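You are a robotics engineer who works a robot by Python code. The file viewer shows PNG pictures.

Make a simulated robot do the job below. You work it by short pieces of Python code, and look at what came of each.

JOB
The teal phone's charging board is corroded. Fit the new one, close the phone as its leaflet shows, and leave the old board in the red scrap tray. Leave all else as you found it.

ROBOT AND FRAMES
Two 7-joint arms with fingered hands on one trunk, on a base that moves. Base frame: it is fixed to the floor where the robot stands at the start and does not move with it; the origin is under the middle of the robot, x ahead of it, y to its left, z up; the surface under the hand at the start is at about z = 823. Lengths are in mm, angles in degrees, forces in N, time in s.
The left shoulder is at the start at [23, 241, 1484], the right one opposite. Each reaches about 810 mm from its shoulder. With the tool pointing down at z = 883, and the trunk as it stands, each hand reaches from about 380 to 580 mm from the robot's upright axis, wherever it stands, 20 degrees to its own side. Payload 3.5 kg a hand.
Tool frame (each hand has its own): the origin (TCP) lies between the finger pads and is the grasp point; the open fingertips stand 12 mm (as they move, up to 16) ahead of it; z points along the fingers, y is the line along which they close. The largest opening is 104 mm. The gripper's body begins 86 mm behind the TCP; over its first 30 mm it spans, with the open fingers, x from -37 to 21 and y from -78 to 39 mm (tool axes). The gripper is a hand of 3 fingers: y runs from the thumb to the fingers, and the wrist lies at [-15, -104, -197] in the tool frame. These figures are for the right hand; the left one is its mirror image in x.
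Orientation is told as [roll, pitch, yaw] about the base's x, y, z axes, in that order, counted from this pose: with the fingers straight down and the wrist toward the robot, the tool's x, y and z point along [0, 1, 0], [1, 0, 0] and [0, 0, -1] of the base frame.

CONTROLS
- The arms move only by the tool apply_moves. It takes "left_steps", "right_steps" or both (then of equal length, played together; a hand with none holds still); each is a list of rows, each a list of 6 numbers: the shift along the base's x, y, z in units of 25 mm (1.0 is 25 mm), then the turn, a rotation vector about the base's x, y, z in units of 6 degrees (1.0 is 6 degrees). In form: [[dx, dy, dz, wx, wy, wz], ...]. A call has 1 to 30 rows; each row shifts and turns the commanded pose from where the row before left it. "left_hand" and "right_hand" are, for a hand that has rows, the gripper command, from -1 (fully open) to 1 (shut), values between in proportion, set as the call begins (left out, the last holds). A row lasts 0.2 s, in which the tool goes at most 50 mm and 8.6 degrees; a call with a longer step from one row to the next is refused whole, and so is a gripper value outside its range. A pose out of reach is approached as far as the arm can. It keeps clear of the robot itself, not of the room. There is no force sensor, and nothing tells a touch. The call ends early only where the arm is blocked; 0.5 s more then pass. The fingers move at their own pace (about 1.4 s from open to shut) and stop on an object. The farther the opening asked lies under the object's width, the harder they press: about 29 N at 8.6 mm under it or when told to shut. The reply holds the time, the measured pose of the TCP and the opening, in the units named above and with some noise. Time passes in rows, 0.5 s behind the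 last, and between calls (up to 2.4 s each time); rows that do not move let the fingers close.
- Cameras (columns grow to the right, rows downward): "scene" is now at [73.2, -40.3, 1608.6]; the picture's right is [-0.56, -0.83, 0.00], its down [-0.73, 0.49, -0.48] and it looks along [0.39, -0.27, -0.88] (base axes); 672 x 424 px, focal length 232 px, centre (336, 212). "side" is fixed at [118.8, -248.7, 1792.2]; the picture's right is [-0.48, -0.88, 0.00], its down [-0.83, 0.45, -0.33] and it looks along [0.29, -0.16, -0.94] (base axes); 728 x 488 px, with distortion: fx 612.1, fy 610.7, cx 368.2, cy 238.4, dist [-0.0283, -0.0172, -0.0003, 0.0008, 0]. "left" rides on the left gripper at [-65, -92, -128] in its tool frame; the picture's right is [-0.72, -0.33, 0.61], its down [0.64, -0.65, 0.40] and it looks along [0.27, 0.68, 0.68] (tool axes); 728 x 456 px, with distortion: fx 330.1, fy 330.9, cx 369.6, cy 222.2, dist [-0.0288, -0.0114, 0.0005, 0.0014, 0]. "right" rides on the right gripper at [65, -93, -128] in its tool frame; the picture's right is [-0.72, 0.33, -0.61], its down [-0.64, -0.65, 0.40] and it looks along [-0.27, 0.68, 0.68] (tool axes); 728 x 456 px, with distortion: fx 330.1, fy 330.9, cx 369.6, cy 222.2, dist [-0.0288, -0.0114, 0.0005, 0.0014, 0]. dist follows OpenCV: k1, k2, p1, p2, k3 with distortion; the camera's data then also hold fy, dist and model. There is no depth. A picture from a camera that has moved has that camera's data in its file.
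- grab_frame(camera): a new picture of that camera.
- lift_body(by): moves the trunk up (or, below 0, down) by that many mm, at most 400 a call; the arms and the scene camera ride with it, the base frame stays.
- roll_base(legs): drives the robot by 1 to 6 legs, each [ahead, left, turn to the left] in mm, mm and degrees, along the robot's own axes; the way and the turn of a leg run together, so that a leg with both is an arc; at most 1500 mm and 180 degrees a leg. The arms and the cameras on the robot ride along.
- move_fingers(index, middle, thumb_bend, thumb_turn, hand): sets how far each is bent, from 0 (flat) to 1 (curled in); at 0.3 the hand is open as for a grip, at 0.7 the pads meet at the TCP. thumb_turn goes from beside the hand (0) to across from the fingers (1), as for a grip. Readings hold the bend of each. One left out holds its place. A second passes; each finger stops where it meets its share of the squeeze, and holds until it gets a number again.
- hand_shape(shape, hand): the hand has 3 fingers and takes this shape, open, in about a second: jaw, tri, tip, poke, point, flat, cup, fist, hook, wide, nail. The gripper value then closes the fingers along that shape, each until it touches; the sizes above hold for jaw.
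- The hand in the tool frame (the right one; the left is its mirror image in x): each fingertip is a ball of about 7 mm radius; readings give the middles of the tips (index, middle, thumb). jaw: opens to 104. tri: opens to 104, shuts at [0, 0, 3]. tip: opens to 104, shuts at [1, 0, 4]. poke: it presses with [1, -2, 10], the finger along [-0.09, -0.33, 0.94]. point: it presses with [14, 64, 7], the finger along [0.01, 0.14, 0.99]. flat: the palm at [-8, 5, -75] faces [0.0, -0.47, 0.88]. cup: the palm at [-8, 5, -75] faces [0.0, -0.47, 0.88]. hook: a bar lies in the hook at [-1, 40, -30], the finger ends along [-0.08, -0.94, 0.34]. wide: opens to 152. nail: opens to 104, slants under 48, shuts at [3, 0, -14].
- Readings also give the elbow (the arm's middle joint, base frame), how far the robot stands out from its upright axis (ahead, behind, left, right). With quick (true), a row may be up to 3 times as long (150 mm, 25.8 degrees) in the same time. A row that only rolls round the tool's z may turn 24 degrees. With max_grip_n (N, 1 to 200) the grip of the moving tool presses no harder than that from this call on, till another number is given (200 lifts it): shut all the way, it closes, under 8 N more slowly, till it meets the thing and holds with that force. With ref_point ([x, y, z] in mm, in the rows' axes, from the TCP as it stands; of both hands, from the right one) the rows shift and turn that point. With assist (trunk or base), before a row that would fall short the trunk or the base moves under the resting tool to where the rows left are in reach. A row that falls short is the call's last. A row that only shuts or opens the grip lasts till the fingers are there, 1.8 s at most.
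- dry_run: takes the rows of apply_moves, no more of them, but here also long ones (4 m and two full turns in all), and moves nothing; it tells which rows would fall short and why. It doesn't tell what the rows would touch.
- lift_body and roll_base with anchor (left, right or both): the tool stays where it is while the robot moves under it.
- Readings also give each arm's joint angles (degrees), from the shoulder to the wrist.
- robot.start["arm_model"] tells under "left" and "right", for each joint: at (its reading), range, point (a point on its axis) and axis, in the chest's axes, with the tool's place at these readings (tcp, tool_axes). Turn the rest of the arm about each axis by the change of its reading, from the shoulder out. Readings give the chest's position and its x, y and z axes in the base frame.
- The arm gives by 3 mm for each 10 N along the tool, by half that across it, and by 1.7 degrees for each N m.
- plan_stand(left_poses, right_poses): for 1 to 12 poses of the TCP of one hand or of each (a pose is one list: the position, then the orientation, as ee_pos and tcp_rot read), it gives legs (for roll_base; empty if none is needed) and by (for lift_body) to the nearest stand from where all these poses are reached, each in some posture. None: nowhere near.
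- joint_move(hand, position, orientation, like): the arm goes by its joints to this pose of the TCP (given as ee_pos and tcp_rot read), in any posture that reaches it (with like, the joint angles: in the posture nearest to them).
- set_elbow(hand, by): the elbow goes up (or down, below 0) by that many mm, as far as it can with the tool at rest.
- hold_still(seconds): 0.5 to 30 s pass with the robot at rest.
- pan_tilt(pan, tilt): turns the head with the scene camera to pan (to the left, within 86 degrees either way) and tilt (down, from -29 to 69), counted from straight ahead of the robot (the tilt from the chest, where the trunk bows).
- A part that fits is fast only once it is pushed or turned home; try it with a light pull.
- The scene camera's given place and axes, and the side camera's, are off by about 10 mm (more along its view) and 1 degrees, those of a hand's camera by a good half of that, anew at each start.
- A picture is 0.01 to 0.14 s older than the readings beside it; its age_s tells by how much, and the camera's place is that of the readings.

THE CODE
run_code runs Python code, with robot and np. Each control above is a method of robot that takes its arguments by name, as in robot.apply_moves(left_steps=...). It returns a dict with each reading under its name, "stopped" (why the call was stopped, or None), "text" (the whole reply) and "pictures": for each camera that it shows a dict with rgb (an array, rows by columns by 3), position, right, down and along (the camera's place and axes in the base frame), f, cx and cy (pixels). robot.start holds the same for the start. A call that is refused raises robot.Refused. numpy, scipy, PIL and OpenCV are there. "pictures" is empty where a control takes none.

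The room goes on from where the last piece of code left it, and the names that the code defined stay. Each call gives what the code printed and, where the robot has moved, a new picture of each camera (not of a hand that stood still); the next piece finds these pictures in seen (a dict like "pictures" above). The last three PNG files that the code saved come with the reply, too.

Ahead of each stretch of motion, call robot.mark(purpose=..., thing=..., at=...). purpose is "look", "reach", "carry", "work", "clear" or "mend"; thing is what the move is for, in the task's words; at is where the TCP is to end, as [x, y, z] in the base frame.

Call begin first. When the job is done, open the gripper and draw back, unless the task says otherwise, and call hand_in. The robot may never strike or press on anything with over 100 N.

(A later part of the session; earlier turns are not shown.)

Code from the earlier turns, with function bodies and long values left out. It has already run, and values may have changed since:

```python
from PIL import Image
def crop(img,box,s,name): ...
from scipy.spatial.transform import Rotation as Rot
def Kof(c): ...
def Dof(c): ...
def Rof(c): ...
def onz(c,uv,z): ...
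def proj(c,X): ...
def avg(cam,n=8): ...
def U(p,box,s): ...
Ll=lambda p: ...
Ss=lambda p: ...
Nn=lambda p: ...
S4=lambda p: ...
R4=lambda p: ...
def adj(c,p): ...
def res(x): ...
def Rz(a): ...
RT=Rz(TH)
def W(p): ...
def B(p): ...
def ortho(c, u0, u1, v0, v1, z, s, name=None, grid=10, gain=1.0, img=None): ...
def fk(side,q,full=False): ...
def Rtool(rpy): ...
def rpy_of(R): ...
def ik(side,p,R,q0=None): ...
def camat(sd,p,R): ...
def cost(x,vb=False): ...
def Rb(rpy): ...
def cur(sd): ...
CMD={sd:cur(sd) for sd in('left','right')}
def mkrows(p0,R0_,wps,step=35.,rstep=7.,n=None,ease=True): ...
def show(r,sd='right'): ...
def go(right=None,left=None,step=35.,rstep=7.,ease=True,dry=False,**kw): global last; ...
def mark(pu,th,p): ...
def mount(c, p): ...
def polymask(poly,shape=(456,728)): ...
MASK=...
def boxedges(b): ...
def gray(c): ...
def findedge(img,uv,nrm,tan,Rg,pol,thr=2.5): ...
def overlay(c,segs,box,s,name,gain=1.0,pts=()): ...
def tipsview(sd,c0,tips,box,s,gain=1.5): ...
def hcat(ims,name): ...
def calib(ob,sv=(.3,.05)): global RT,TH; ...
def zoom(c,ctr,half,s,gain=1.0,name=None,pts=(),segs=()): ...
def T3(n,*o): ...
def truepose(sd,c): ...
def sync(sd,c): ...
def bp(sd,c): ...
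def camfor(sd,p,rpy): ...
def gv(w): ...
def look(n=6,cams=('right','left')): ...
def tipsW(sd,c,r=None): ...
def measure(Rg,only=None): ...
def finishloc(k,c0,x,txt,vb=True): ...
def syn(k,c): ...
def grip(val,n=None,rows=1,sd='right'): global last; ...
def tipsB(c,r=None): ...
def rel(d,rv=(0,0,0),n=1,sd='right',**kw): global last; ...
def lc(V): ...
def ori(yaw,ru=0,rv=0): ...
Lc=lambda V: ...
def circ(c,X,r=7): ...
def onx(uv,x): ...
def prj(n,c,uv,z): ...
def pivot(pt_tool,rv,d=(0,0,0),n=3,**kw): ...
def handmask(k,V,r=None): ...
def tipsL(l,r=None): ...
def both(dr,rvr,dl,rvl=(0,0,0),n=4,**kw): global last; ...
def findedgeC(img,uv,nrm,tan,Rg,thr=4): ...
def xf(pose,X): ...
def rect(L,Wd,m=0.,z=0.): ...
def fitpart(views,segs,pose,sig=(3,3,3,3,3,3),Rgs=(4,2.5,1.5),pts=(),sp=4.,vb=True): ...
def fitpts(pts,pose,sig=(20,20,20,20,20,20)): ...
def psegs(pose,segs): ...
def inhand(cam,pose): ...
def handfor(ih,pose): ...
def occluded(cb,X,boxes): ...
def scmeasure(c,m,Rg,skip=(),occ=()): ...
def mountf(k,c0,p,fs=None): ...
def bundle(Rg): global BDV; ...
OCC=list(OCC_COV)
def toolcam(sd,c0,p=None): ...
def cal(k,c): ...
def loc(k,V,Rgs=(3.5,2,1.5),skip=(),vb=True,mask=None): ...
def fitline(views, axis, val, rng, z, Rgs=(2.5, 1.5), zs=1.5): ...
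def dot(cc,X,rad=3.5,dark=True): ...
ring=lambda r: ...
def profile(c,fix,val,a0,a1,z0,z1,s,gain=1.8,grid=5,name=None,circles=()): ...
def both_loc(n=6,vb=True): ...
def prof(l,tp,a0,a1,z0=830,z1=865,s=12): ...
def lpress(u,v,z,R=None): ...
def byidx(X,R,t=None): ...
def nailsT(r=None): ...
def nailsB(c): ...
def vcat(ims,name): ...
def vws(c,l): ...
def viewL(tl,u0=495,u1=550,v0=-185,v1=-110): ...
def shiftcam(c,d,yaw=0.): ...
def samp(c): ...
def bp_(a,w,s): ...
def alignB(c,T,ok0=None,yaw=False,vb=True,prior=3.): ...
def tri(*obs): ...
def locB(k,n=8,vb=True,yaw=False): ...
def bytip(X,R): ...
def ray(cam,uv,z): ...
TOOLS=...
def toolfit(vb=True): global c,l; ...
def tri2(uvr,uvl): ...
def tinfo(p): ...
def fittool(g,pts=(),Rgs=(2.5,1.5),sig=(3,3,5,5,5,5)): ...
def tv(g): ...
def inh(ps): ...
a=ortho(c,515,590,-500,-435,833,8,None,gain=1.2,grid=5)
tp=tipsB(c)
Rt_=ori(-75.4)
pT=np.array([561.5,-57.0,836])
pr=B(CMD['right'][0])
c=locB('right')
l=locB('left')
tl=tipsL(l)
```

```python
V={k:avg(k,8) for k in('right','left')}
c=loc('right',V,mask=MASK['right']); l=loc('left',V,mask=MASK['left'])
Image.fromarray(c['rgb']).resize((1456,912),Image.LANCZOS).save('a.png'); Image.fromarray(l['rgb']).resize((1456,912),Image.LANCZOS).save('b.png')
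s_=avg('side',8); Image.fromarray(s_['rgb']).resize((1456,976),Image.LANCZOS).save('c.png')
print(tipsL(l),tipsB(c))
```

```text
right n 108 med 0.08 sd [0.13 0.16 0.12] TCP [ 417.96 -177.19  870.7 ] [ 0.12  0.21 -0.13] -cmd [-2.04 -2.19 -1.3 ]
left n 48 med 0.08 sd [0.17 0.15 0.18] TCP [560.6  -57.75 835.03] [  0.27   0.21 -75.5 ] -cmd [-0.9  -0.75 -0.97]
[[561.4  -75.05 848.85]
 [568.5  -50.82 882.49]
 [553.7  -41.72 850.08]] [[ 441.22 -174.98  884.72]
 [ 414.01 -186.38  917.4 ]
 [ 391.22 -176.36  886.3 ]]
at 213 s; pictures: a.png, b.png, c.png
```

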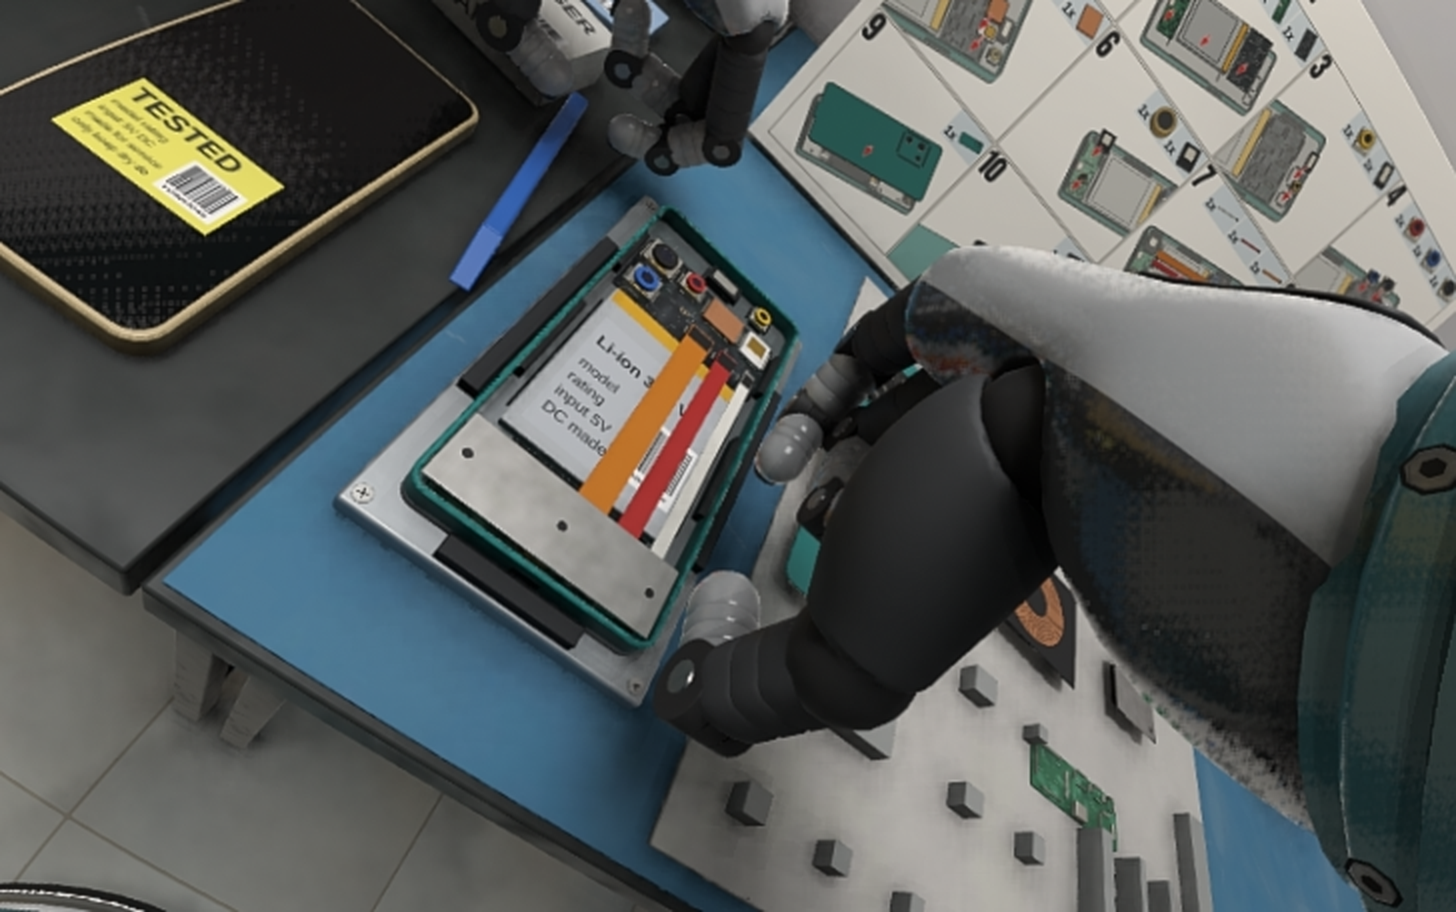

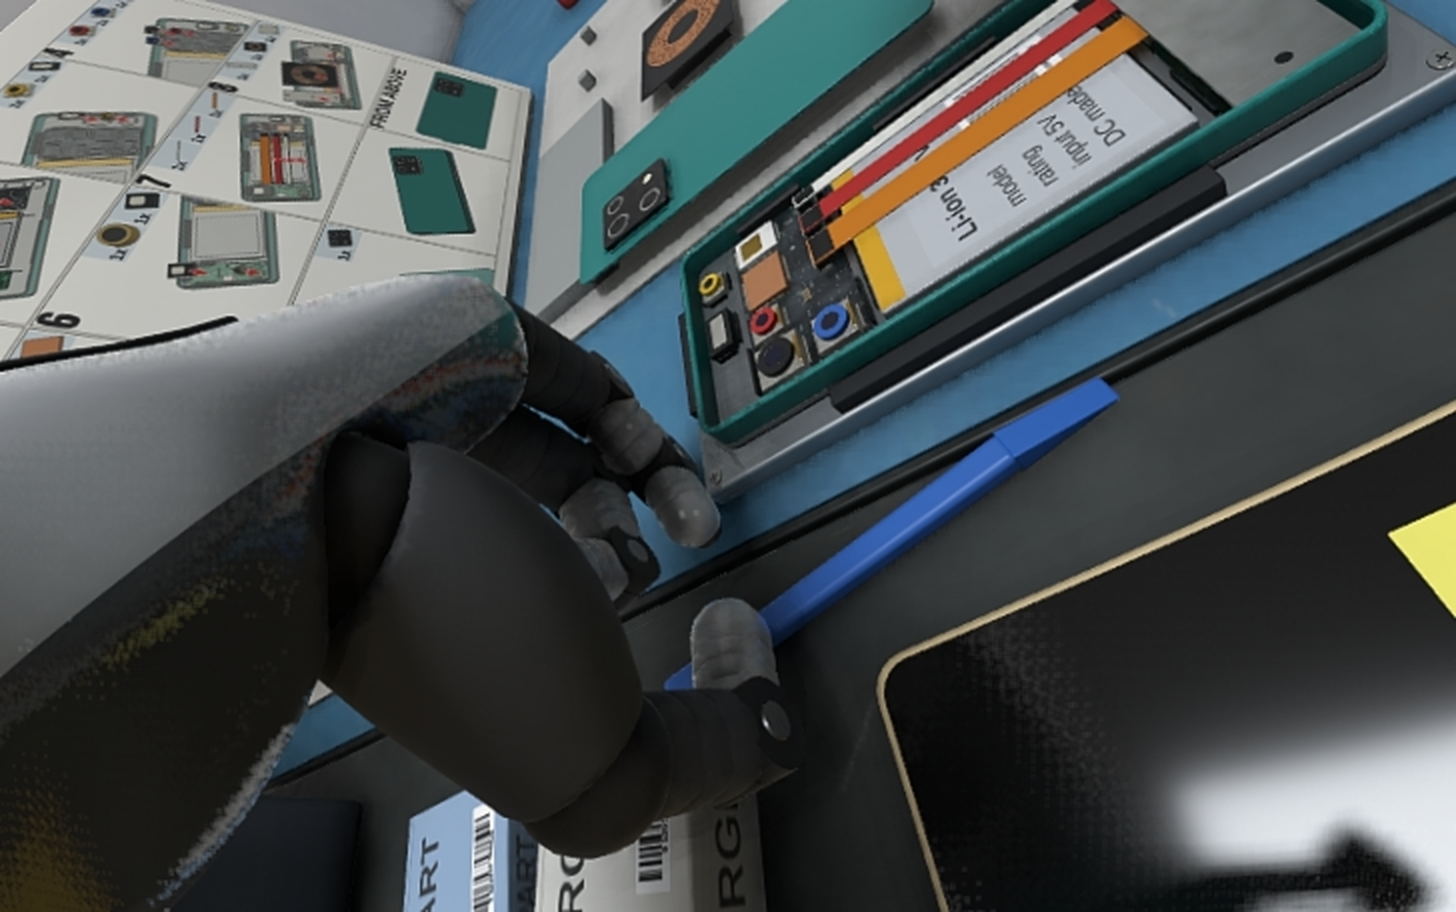

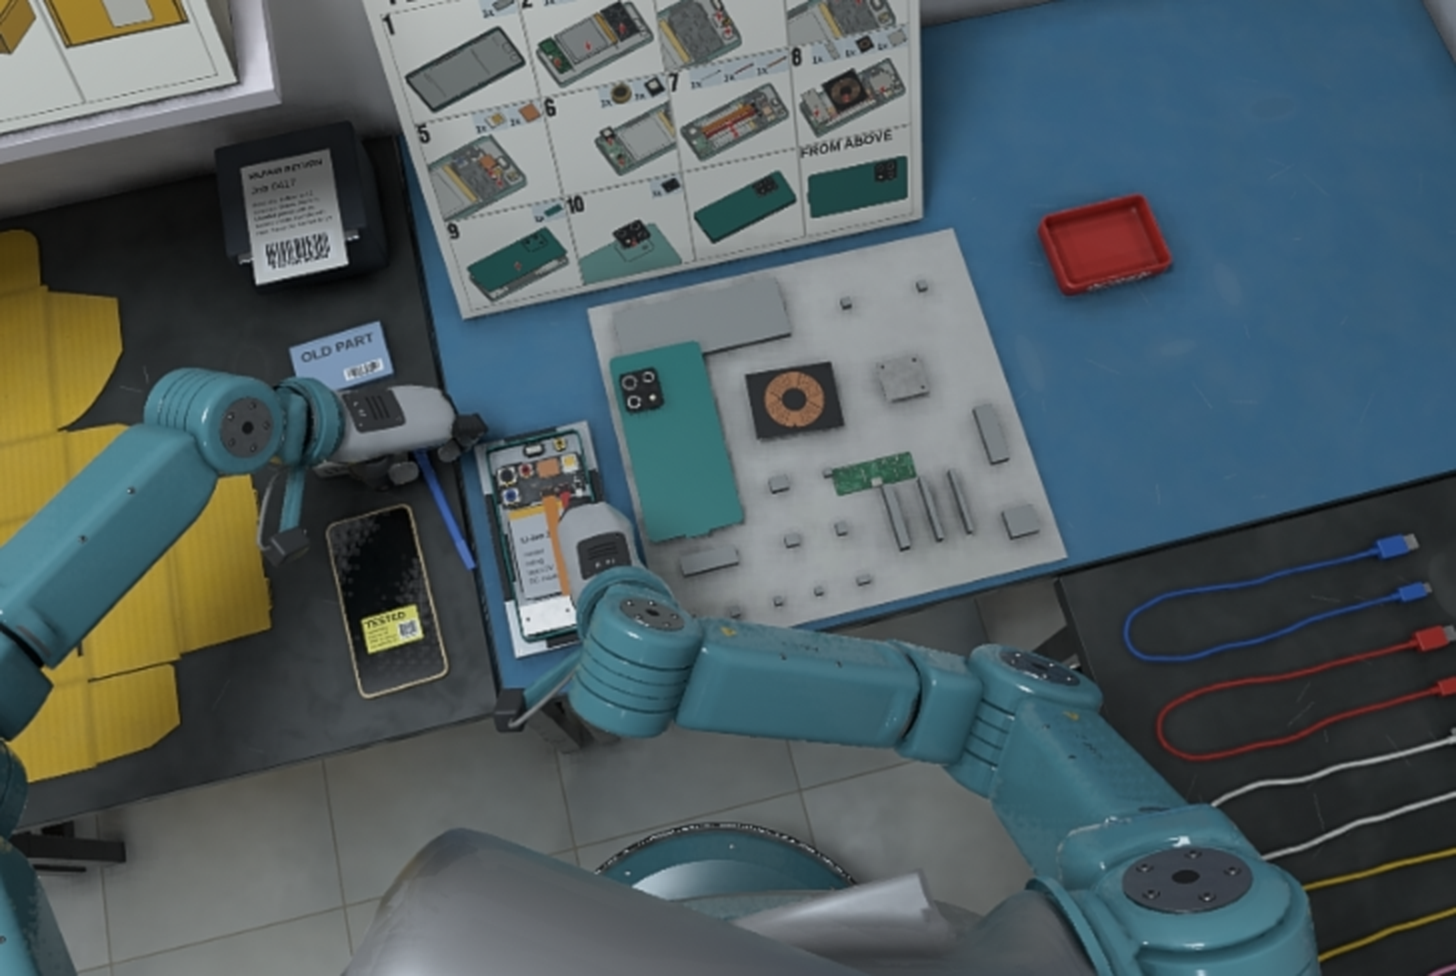

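```python
hcat([zoom(c,(232,132),(22,22),14,1.3),zoom(l,(548,200),(22,22),14,1.3)],'a.png')
hcat([zoom(c,(245,115),(22,22),14,1.3),zoom(l,(505,225),(22,22),14,1.3)],'b.png')
hcat([zoom(c,(286,55),(22,22),14,1.3),zoom(l,(345,335),(22,22),14,1.3)],'c.png')
```

```text
origin (210, 110) s 14; origin (526, 178) s 14; origin (223, 93) s 14; origin (483, 203) s 14; origin (264, 33) s 14; origin (323, 313) s 14;
at 213 s; pictures: a.png, b.png, c.png
```

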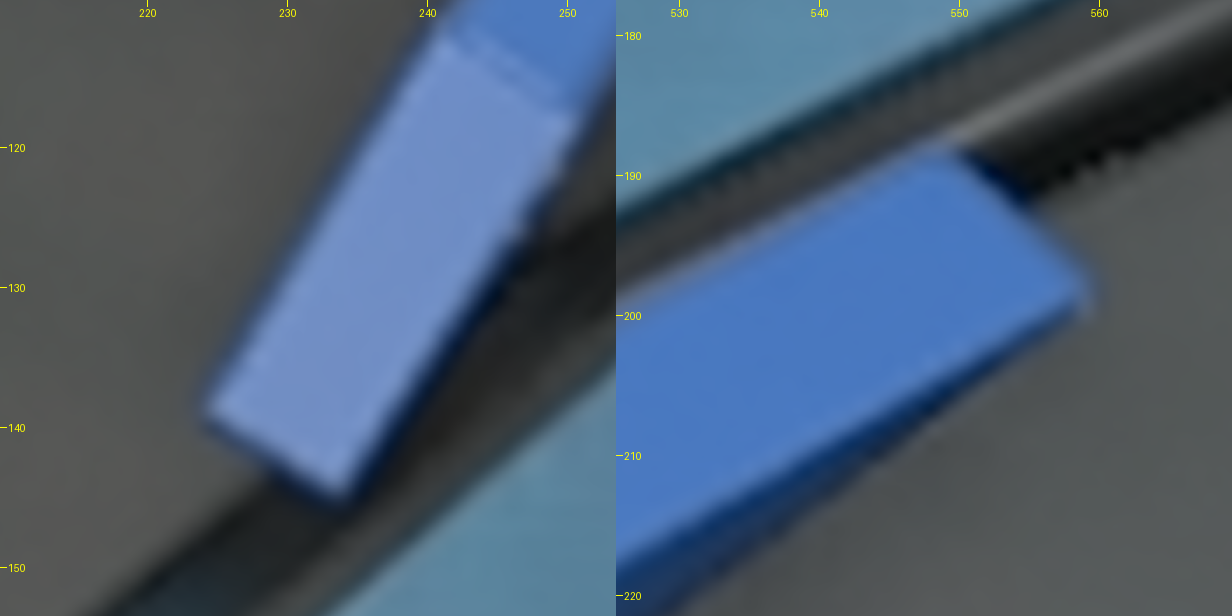

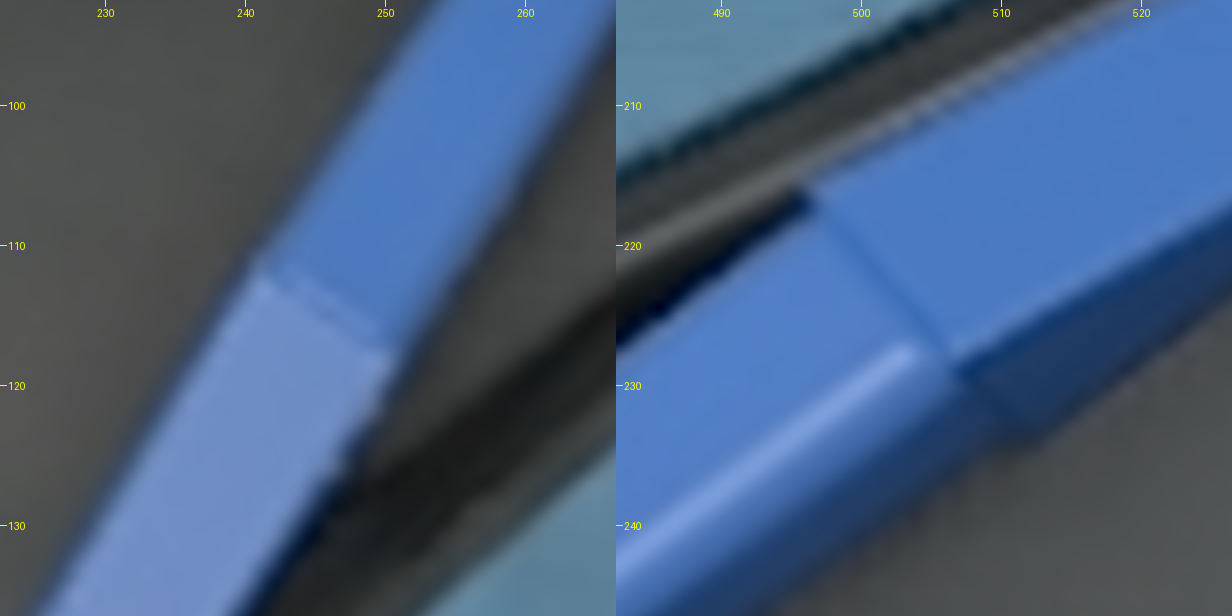

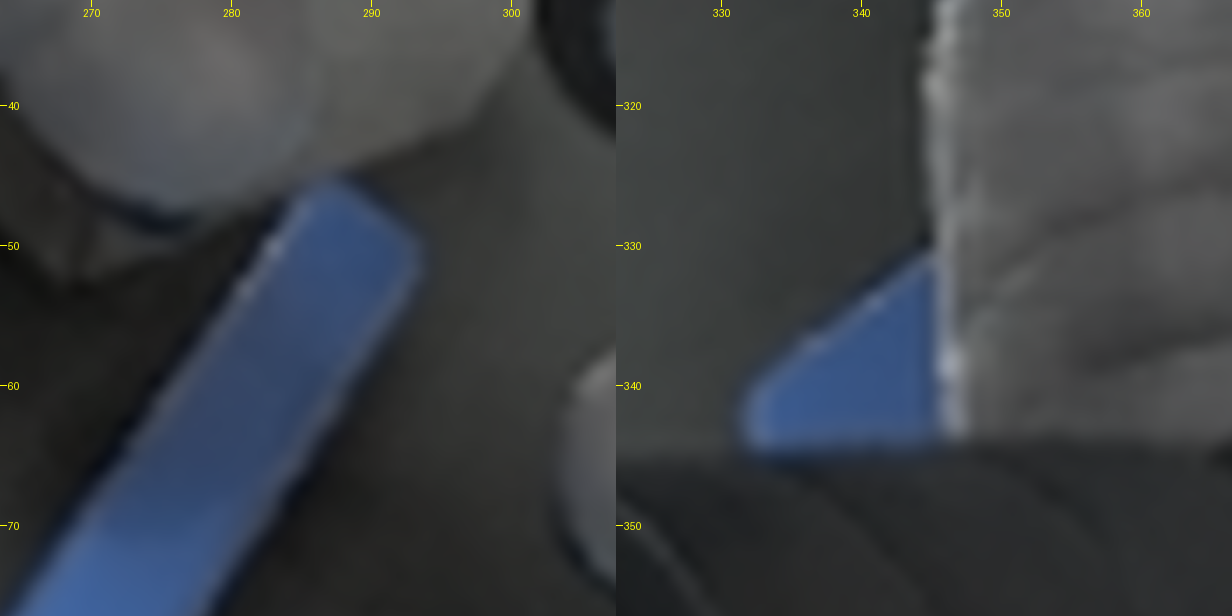

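```python
A1=tri2((223.8,139.2),(559.5,198.3)); A2=tri2((234,145.3),(548.8,187.6)); A3=tri2((241,111.5),(506.5,228)); A4=tri2((250.6,117.2),(496,216.5))
print(A1,A2,A3,A4,sep='\n')
print(ray(l,(511.5,234),821),ray(l,(511.5,234),822),ray(l,(511.5,234),823))
A5=tri2((293.5,50),(331.5,341)); print(A5)
g0=np.r_[(A1[0]+A2[0])/2,0,0,194.6-360]
g0[2]-=.3
gT=fitpart([(c,MASK['right']),(l,MASK['left'])],TOOLS,g0,sig=(1,1,1,3,1,2),Rgs=(2.5,1.5))
hcat([zoom(c,(255,95),(55,55),6,1.3,segs=psegs(gT,TOOLS)),zoom(l,(480,250),(90,70),4,1.3,segs=psegs(gT,TOOLS))],'a.png')
```

```text
(array([468.59, -69.88, 820.83]), [0.08, 0.08])
(array([469.97, -76.81, 820.95]), [0.05, 0.05])
(array([491.64, -64.34, 827.62]), [0.04, 0.04])
(array([493.4 , -71.24, 827.96]), [0.15, 0.15])
[491.69 -64.38 821.  ] [491.57 -63.85 822.  ] [491.45 -63.33 823.  ]
(array([593.83, -48.37, 827.4 ]), [0.03, 0.03])
pose [ 469.29  -73.38  821.01   -4.64    0.58 -166.36] n [44, 36] med 0.29 sd [0.09 0.06 0.13 0.3  0.6  0.09]
origin (200, 40) s 6; origin (390, 180) s 4;
at 213 s; pictures: a.png
```

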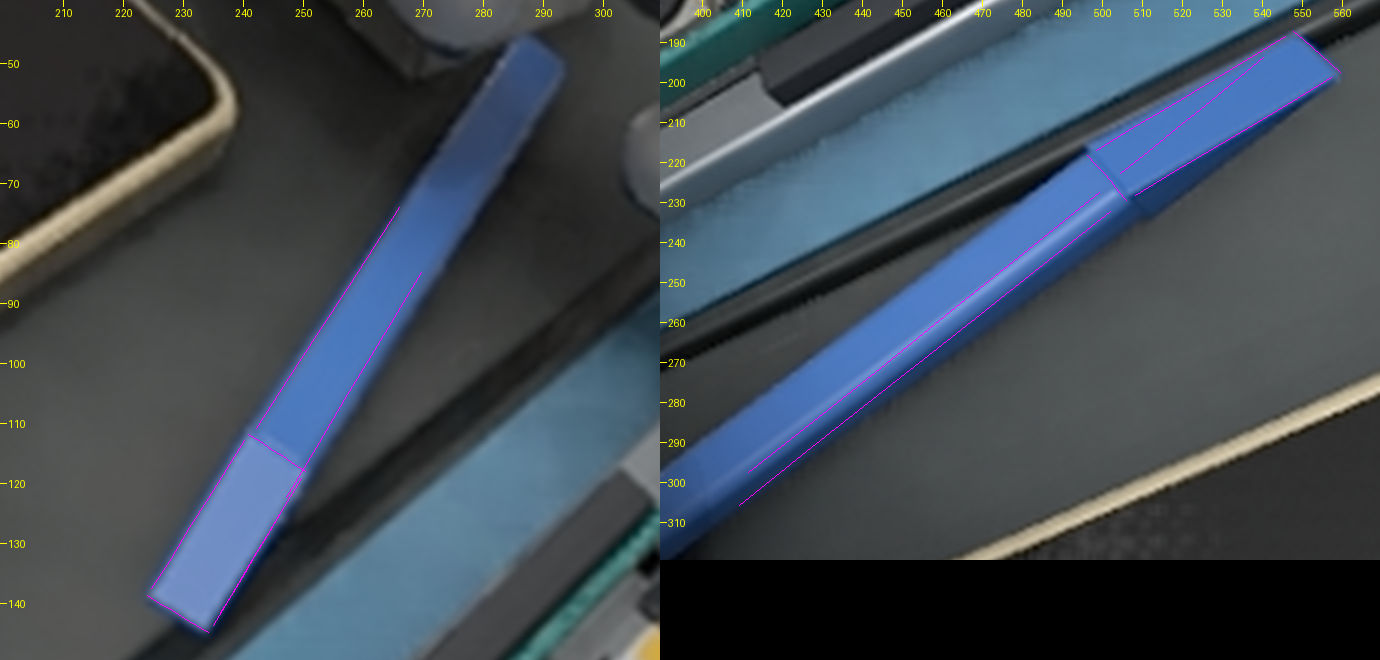

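```python
syn('left',l); syn('right',c)
mark('mend','pry tool',(562,-52,815.5))
go(left=[((562,-52,828),ori(-77)),((562,-52,815.6),ori(-77))],step=9)
V={k:avg(k,6) for k in('right','left')}
c=loc('right',V,mask=MASK['right']); l=loc('left',V,mask=MASK['left']); tl=tipsL(l); print(tl)
hcat([zoom(c,(558,-53,825),(60,50),6,1.5),zoom(l,(558,-53,825),(60,50),6,1.5)],'a.png')
```

```text
left t 214.5 bench [561.18 -51.3  815.6 ] [ -0.     0.2  -76.88] w 19.1 tips [[-3.5, 16.9, -13.9], [9.6, -4.9, -47.4], [-2.6, -17.3, -15.0]] bend [0.72, 0.93, 0.5, 1.0] stop None []
right n 107 med 0.09 sd [0.14 0.16 0.12] TCP [ 418.03 -177.37  870.62] [ 0.1   0.21 -0.15] -cmd [ 0.07 -0.18 -0.08]
left n 44 med 0.16 sd [0.2  0.16 0.22] TCP [562.17 -51.54 816.43] [ -0.18   0.03 -76.83] -cmd [0.17 0.46 0.83]
[[562.66 -68.79 830.33]
 [570.55 -44.57 863.8 ]
 [555.75 -35.28 831.44]]
origin (216, 19) s 6; origin (304, 237) s 6;
at 215 s; pictures: scene, left, side, a.png
```

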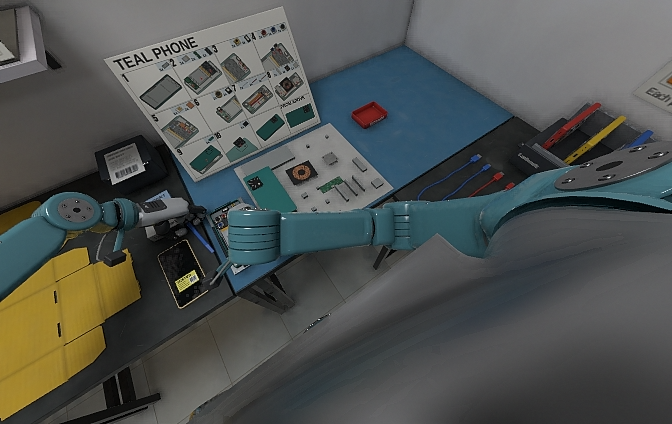

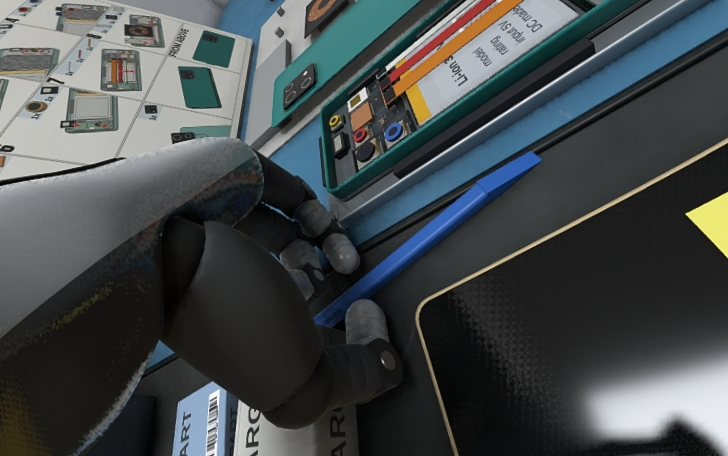

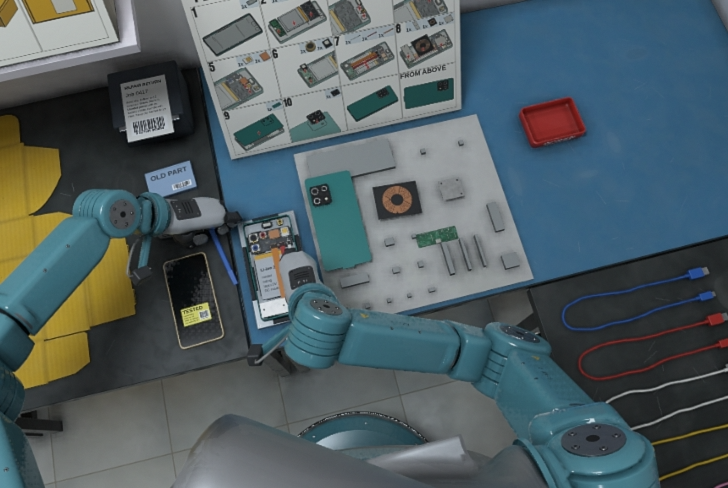

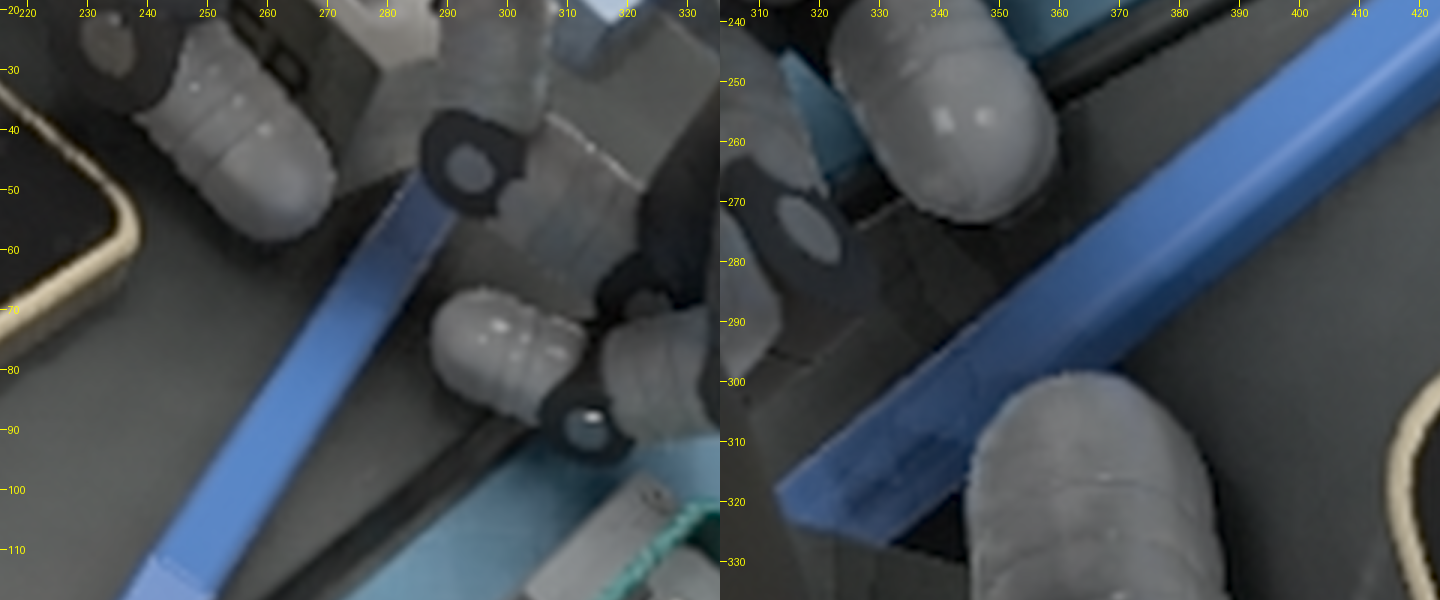

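```python
rel((0,-.4,-2.4),sd='left')
l=loc('left',{'left':avg('left',4)},mask=MASK['left']); print(tipsL(l))
r=grip(1,4,1,'left')
print(r['left_width'],r['left_fingertips'])
l=loc('left',{'left':avg('left',4)},mask=MASK['left']); print(tipsL(l)); c=loc('right',{'right':avg('right',4)},mask=MASK['right'])
hcat([zoom(c,(558,-53,825),(60,50),6,1.5),zoom(l,(558,-53,825),(60,50),6,1.5)],'a.png')
tl=tipsL(l)
if 6<np.linalg.norm(tl[0]-tl[2])-15.6<13:
    rel((0,0,16),n=2,sd='left')
    l=loc('left',{'left':avg('left',4)},mask=MASK['left']); c=loc('right',{'right':avg('right',4)},mask=MASK['right'])
    hcat([zoom(c,(530,-60,835),(90,80),4,1.5),zoom(l,(530,-60,835),(130,80),4,1.5)],'b.png')
```

```text
left t 215.0 bench [562.65 -50.6  813.  ] [  0.     0.1  -76.78] w 19.1 tips [[-2.7, 15.5, -13.5], [9.6, -4.9, -47.4], [-2.6, -17.3, -15.0]] bend [0.72, 0.93, 0.5, 1.0] stop None []
left n 43 med 0.10 sd [0.19 0.16 0.23] TCP [562.26 -51.39 813.63] [ -0.03   0.08 -76.82] -cmd [0.26 1.01 0.43]
[[563.17 -67.11 827.11]
 [570.53 -44.49 861.03]
 [555.79 -35.16 828.65]]
left t 216.6 bench [562.51 -50.85 813.2 ] [  0.     0.1  -76.78] w 4.0 tips [[-4.0, 7.0, -14.2], [9.1, -4.2, -52.7], [-1.5, -12.0, -16.0]] bend [0.75, 0.97, 0.5, 1.0] stop None []
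4.0 [[-4.0, 7.0, -14.2], [9.1, -4.2, -52.7], [-1.5, -12.0, -16.0]]
left n 45 med 0.11 sd [0.17 0.15 0.21] TCP [562.15 -51.58 813.87] [ -0.04   0.06 -76.79] -cmd [0.15 0.82 0.67]
[[559.87 -59.32 828.07]
 [570.1  -45.46 866.57]
 [557.97 -40.25 829.88]]
right n 106 med 0.09 sd [0.14 0.16 0.12] TCP [ 417.96 -177.31  870.69] [ 0.12  0.2  -0.15] -cmd [-0.   -0.12 -0.01]
origin (216, 19) s 6; origin (301, 236) s 6;
at 217 s; pictures: scene, left, side, a.png
```

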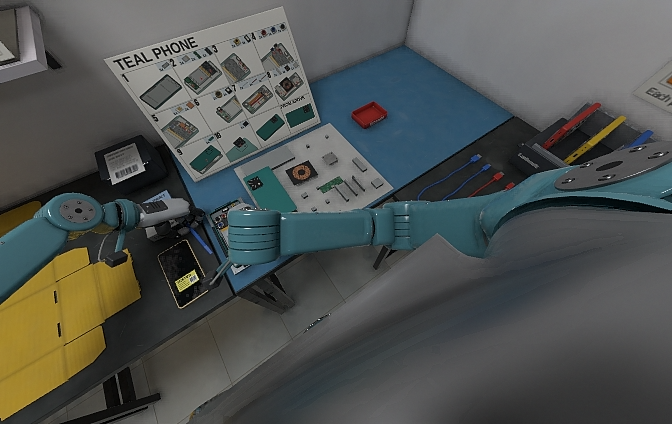

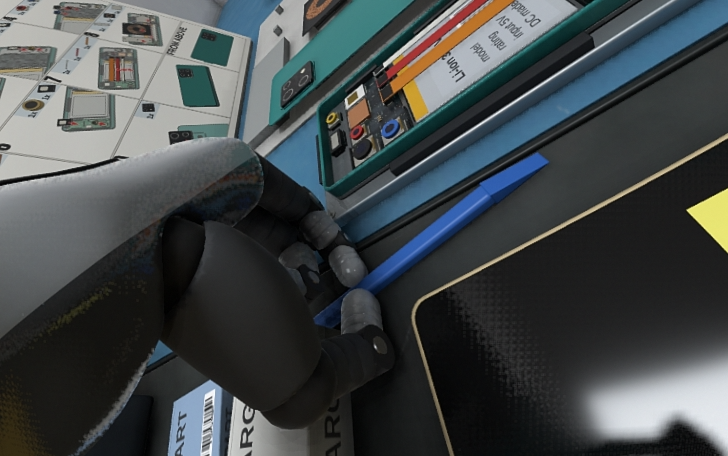

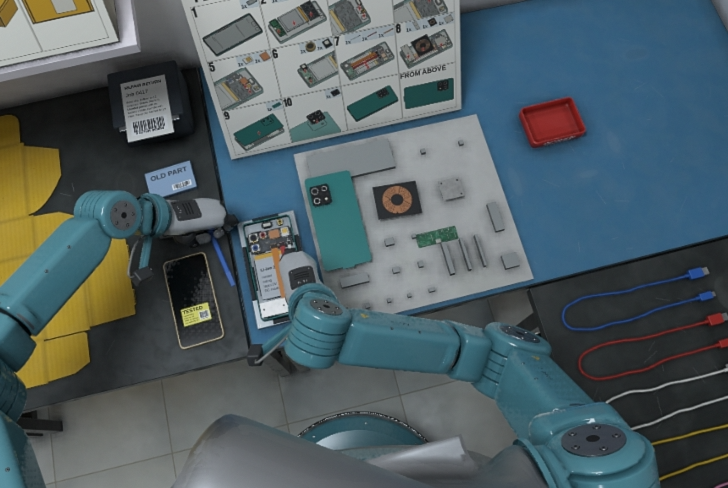

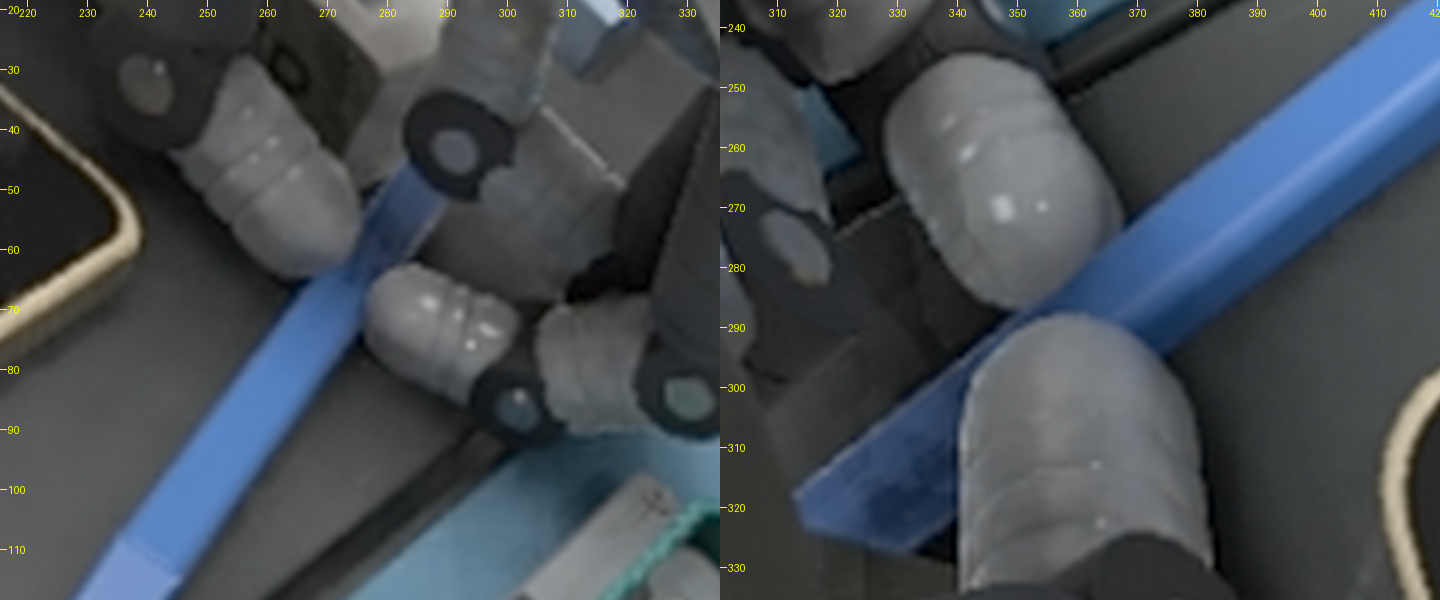

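```python
TOOLW=TOOLS[:4]
def bluefit(g0,views,L=125,vb=True):
    # fit with wedge edges, then overlay
    g=fitpart(views,TOOLW,g0,sig=(2,3,2,1,3,4),Rgs=(5,3,1.5),vb=vb); return g
hcat([zoom(c,(232,120),(35,35),9,1.3),zoom(l,(520,180),(45,35),9,1.3)],'a.png')
```

```text
origin (197, 85) s 9; origin (475, 145) s 9;
at 217 s; pictures: a.png
```

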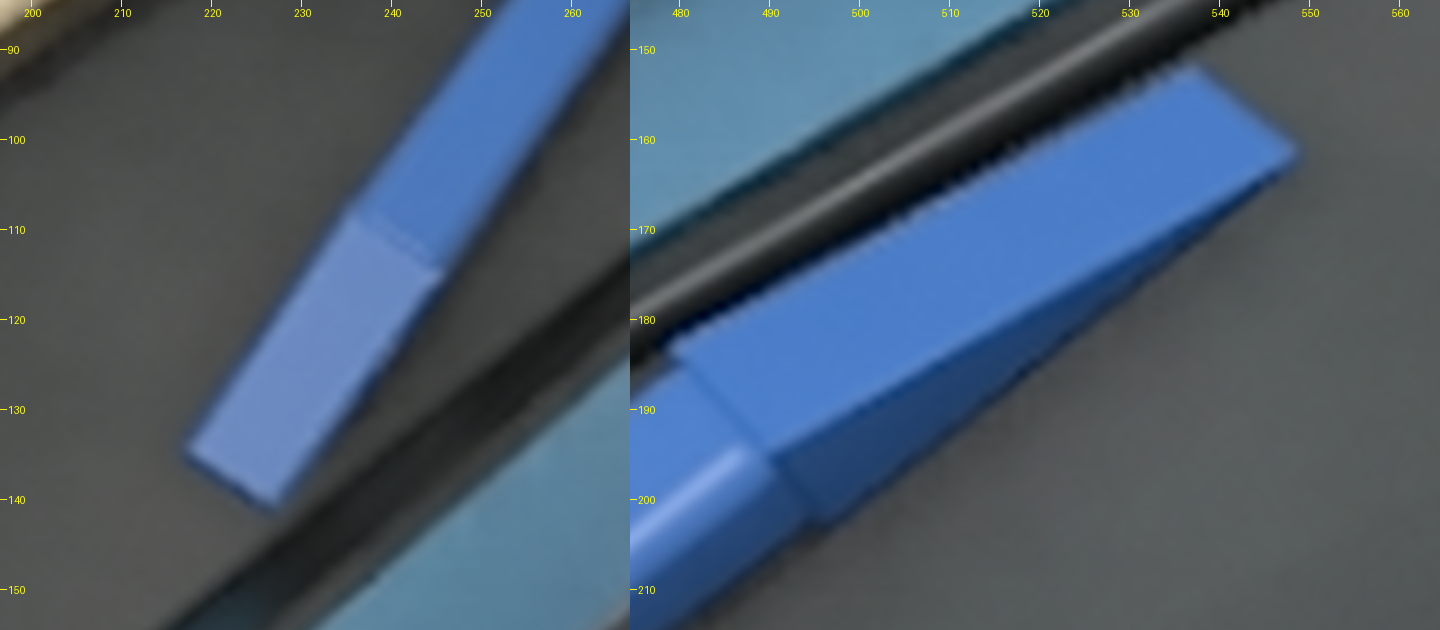

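```python
A=[tri2((216.8,135),(549.3,161.3)),tri2((227,141.3),(537.5,151.5)),tri2((235.5,108),(489.5,195.5)),tri2((245.7,114.3),(478.5,183.2))]
print(*A,sep='\n')
t0=(A[0][0]+A[1][0])/2; t1=(A[2][0]+A[3][0])/2; gm=(tl[0]+tl[2])/2
yawT=np.degrees(np.arctan2(gm[1]-t0[1],gm[0]-t0[0])); print(t0,t1,gm,yawT,np.degrees(np.arctan2(*(t1-t0)[[1,0]])))
def toolpose(tip,yaw,incl=0.,roll=0.):
    R=Rot.from_euler('z',180+yaw,degrees=True)*Rot.from_euler('y',incl,degrees=True)*Rot.from_euler('x',roll,degrees=True)
    return np.r_[tip,np.degrees(R.as_rotvec())]
def tooltell(g):
    R=Rot.from_rotvec(np.radians(g[3:])).as_matrix(); a=-R[:,0]
    print('tool tip',g[:3].round(2),'yaw %.1f incl %.1f roll %.1f'%(np.degrees(np.arctan2(a[1],a[0])),np.degrees(np.arcsin(a[2])),np.degrees(np.arcsin(R[2,1]))))
gT=toolpose(t0-[0,0,.3],yawT); tooltell(gT)
IHL=inhand(l,gT)
mark('carry','pry tool',(578,-131,835))
rel((0,0,24),n=3,sd='left')
l=loc('left',{'left':avg('left',4)},mask=MASK['left']); c=loc('right',{'right':avg('right',4)},mask=MASK['right'])
def toolnow(l): return np.r_[l['tcp']+l['Rt']@IHL[0],np.degrees(Rot.from_matrix(l['Rt']@IHL[1]).as_rotvec())]
g=toolnow(l)
hcat([zoom(c,(520,-60,845),(80,80),4,1.5,segs=psegs(g,TOOLW)),zoom(l,(520,-60,845),(130,80),4,1.5,segs=psegs(g,TOOLW))],'b.png')
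```

```text
(array([467.14, -65.42, 821.3 ]), [0.08, 0.08])
(array([468.55, -72.3 , 821.22]), [0.03, 0.03])
(array([490.88, -60.54, 827.53]), [0.09, 0.09])
(array([492.41, -67.89, 827.94]), [0.12, 0.12])
[467.85 -68.86 821.26] [491.65 -64.21 827.73] [558.92 -49.79 828.97] 11.829527804567903 11.056004365118664
tool tip [467.85 -68.86 820.96] yaw 11.8 incl -0.0 roll 0.0
left t 217.6 bench [563.97 -51.7  836.2 ] [  0.     0.1  -76.78] w 3.8 tips [[-4.0, 7.0, -14.2], [8.8, -4.2, -55.7], [-1.5, -12.0, -16.0]] bend [0.75, 0.98, 0.5, 1.0] stop None []
left n 46 med 0.05 sd [0.28 0.17 0.22] TCP [563.59 -51.8  836.53] [  0.     0.11 -76.89] -cmd [ 1.59  0.6  -0.67]
right n 107 med 0.09 sd [0.13 0.16 0.12] TCP [ 418.01 -177.28  870.61] [ 0.11  0.22 -0.14] -cmd [ 0.05 -0.09 -0.09]
origin (188, -6) s 4; origin (304, 156) s 4;
at 218 s; pictures: scene, left, side, b.png
```

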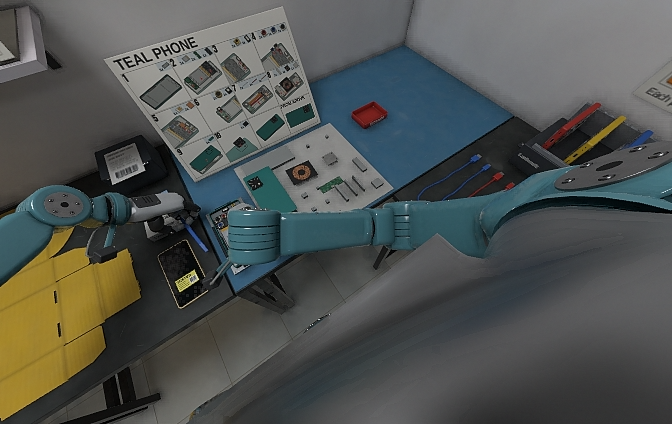

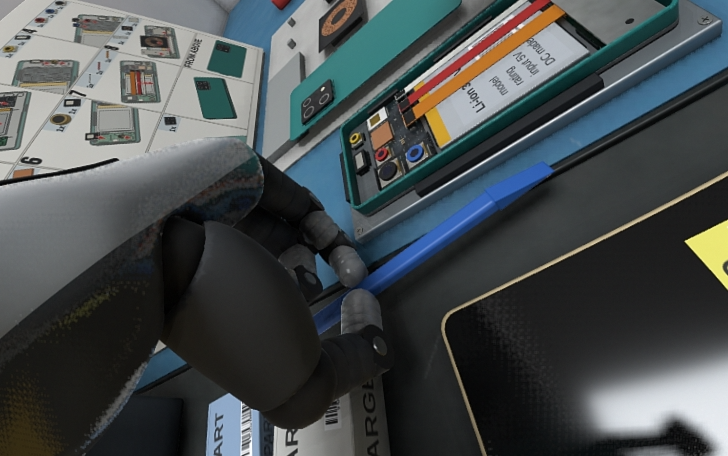

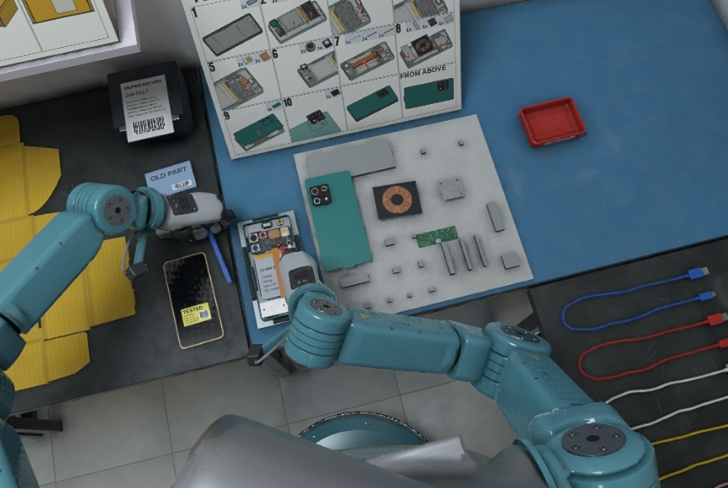

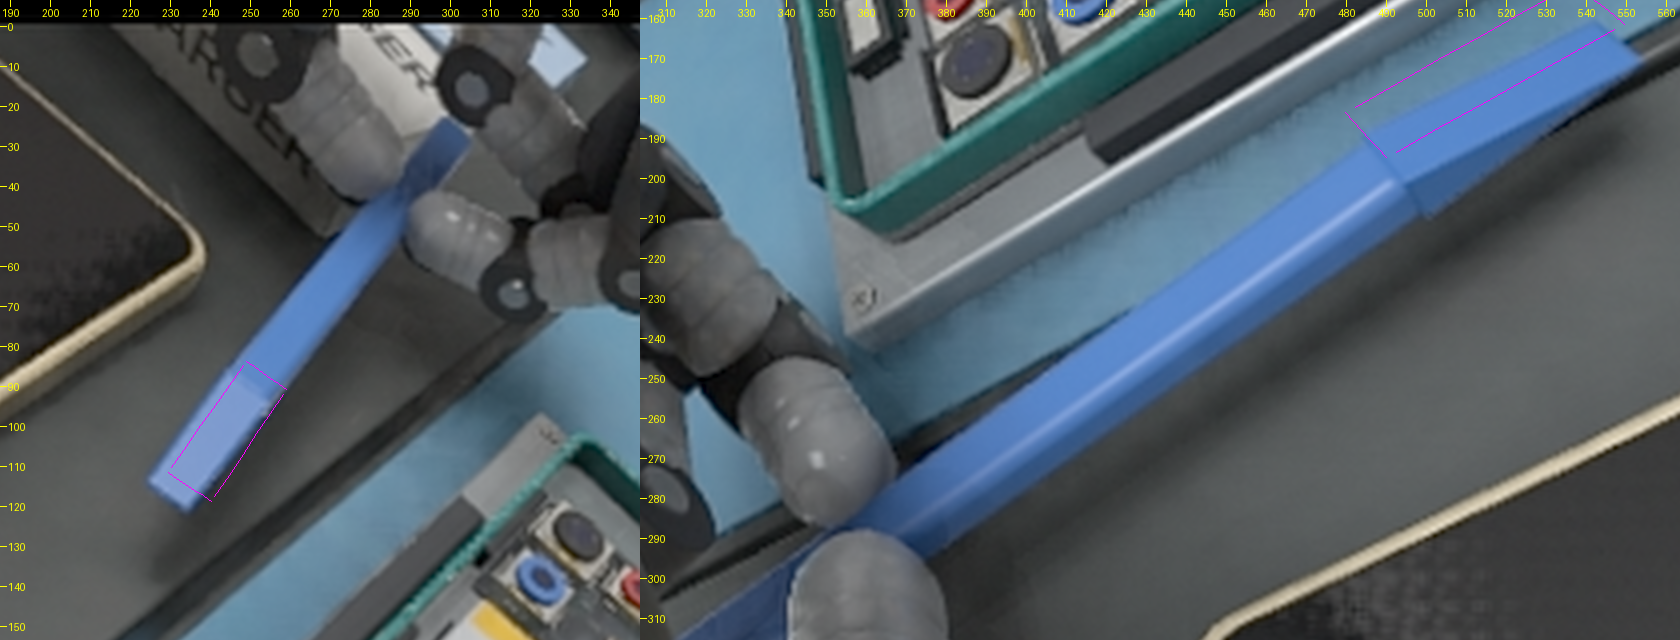

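```python
A=[tri2((224,114),(553.5,170.5)),tri2((234,121),(543,161))]; print(A)
t0=(A[0][0]+A[1][0])/2; tl=tipsL(l); gm=(tl[0]+tl[2])/2
yawT=np.degrees(np.arctan2(gm[1]-t0[1],gm[0]-t0[0])); inc=np.degrees(np.arctan2(gm[2]-8.2-(t0[2]-.3),93))
g=toolpose(t0-[0,0,.3],yawT,inc); tooltell(g)
g=fitpart([(c,None),(l,None)],TOOLW,g,sig=(1,1,1,1,1,1),Rgs=(2,1.5)); tooltell(g)
IHL=inhand(l,g); syn('left',l)
p1,R1=handfor(IHL,toolpose((484,-146,836.8),0,2.8)); print(p1,rpy_of(R1))
R1=ori(rpy_of(R1)[2])
p0=l['tcp']
go(left=[(p0+[3,-12,14],ori(-78)),(p1+[0,15,14],R1),(p1+[0,0,5],R1)],step=25)
l=loc('left',{'left':avg('left',4)},mask=MASK['left']); c=loc('right',{'right':avg('right',4)},mask=MASK['right'])
g=toolnow(l); tooltell(g)
hcat([zoom(c,(520,-146,845),(80,80),4,1.5,segs=psegs(g,TOOLW)),zoom(l,(520,-146,845),(130,80),4,1.5,segs=psegs(g,TOOLW))],'b.png')
```

```text
[(array([468.54, -63.54, 839.61]), [0.45, 0.45]), (array([469.69, -70.1 , 839.32]), [0.3, 0.3])]
tool tip [469.12 -66.82 839.16] yaw 10.4 incl 2.6 roll 0.0
pose [ 469.23  -66.92  839.35    3.99    0.13 -169.82] n [16, 16] med 0.14 sd [0.09 0.08 0.12 0.65 0.82 0.4 ]
tool tip [469.23 -66.92 839.35] yaw 10.1 incl 2.7 roll 0.2
[ 579.55 -147.72  834.18] [  0.13   0.26 -87.02]
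left t 219.3 bench [ 578.06 -147.59  837.4 ] [ -0.3   -0.1  -86.78] w 3.8 tips [[-4.0, 7.0, -14.2], [8.8, -4.2, -55.7], [-1.5, -12.0, -16.0]] bend [0.75, 0.98, 0.5, 1.0] stop None []
left n 53 med 0.07 sd [0.13 0.14 0.15] TCP [ 577.81 -146.53  838.56] [ -0.24   0.01 -86.81] -cmd [-1.74  1.19 -0.62]
right n 107 med 0.09 sd [0.13 0.16 0.12] TCP [ 417.98 -177.12  870.76] [ 0.11  0.21 -0.13] -cmd [0.02 0.08 0.06]
tool tip [ 482.28 -145.16  841.77] yaw 0.2 incl 2.4 roll 0.3
origin (277, 77) s 4; origin (334, 140) s 4;
at 219 s; pictures: scene, left, side, b.png
```

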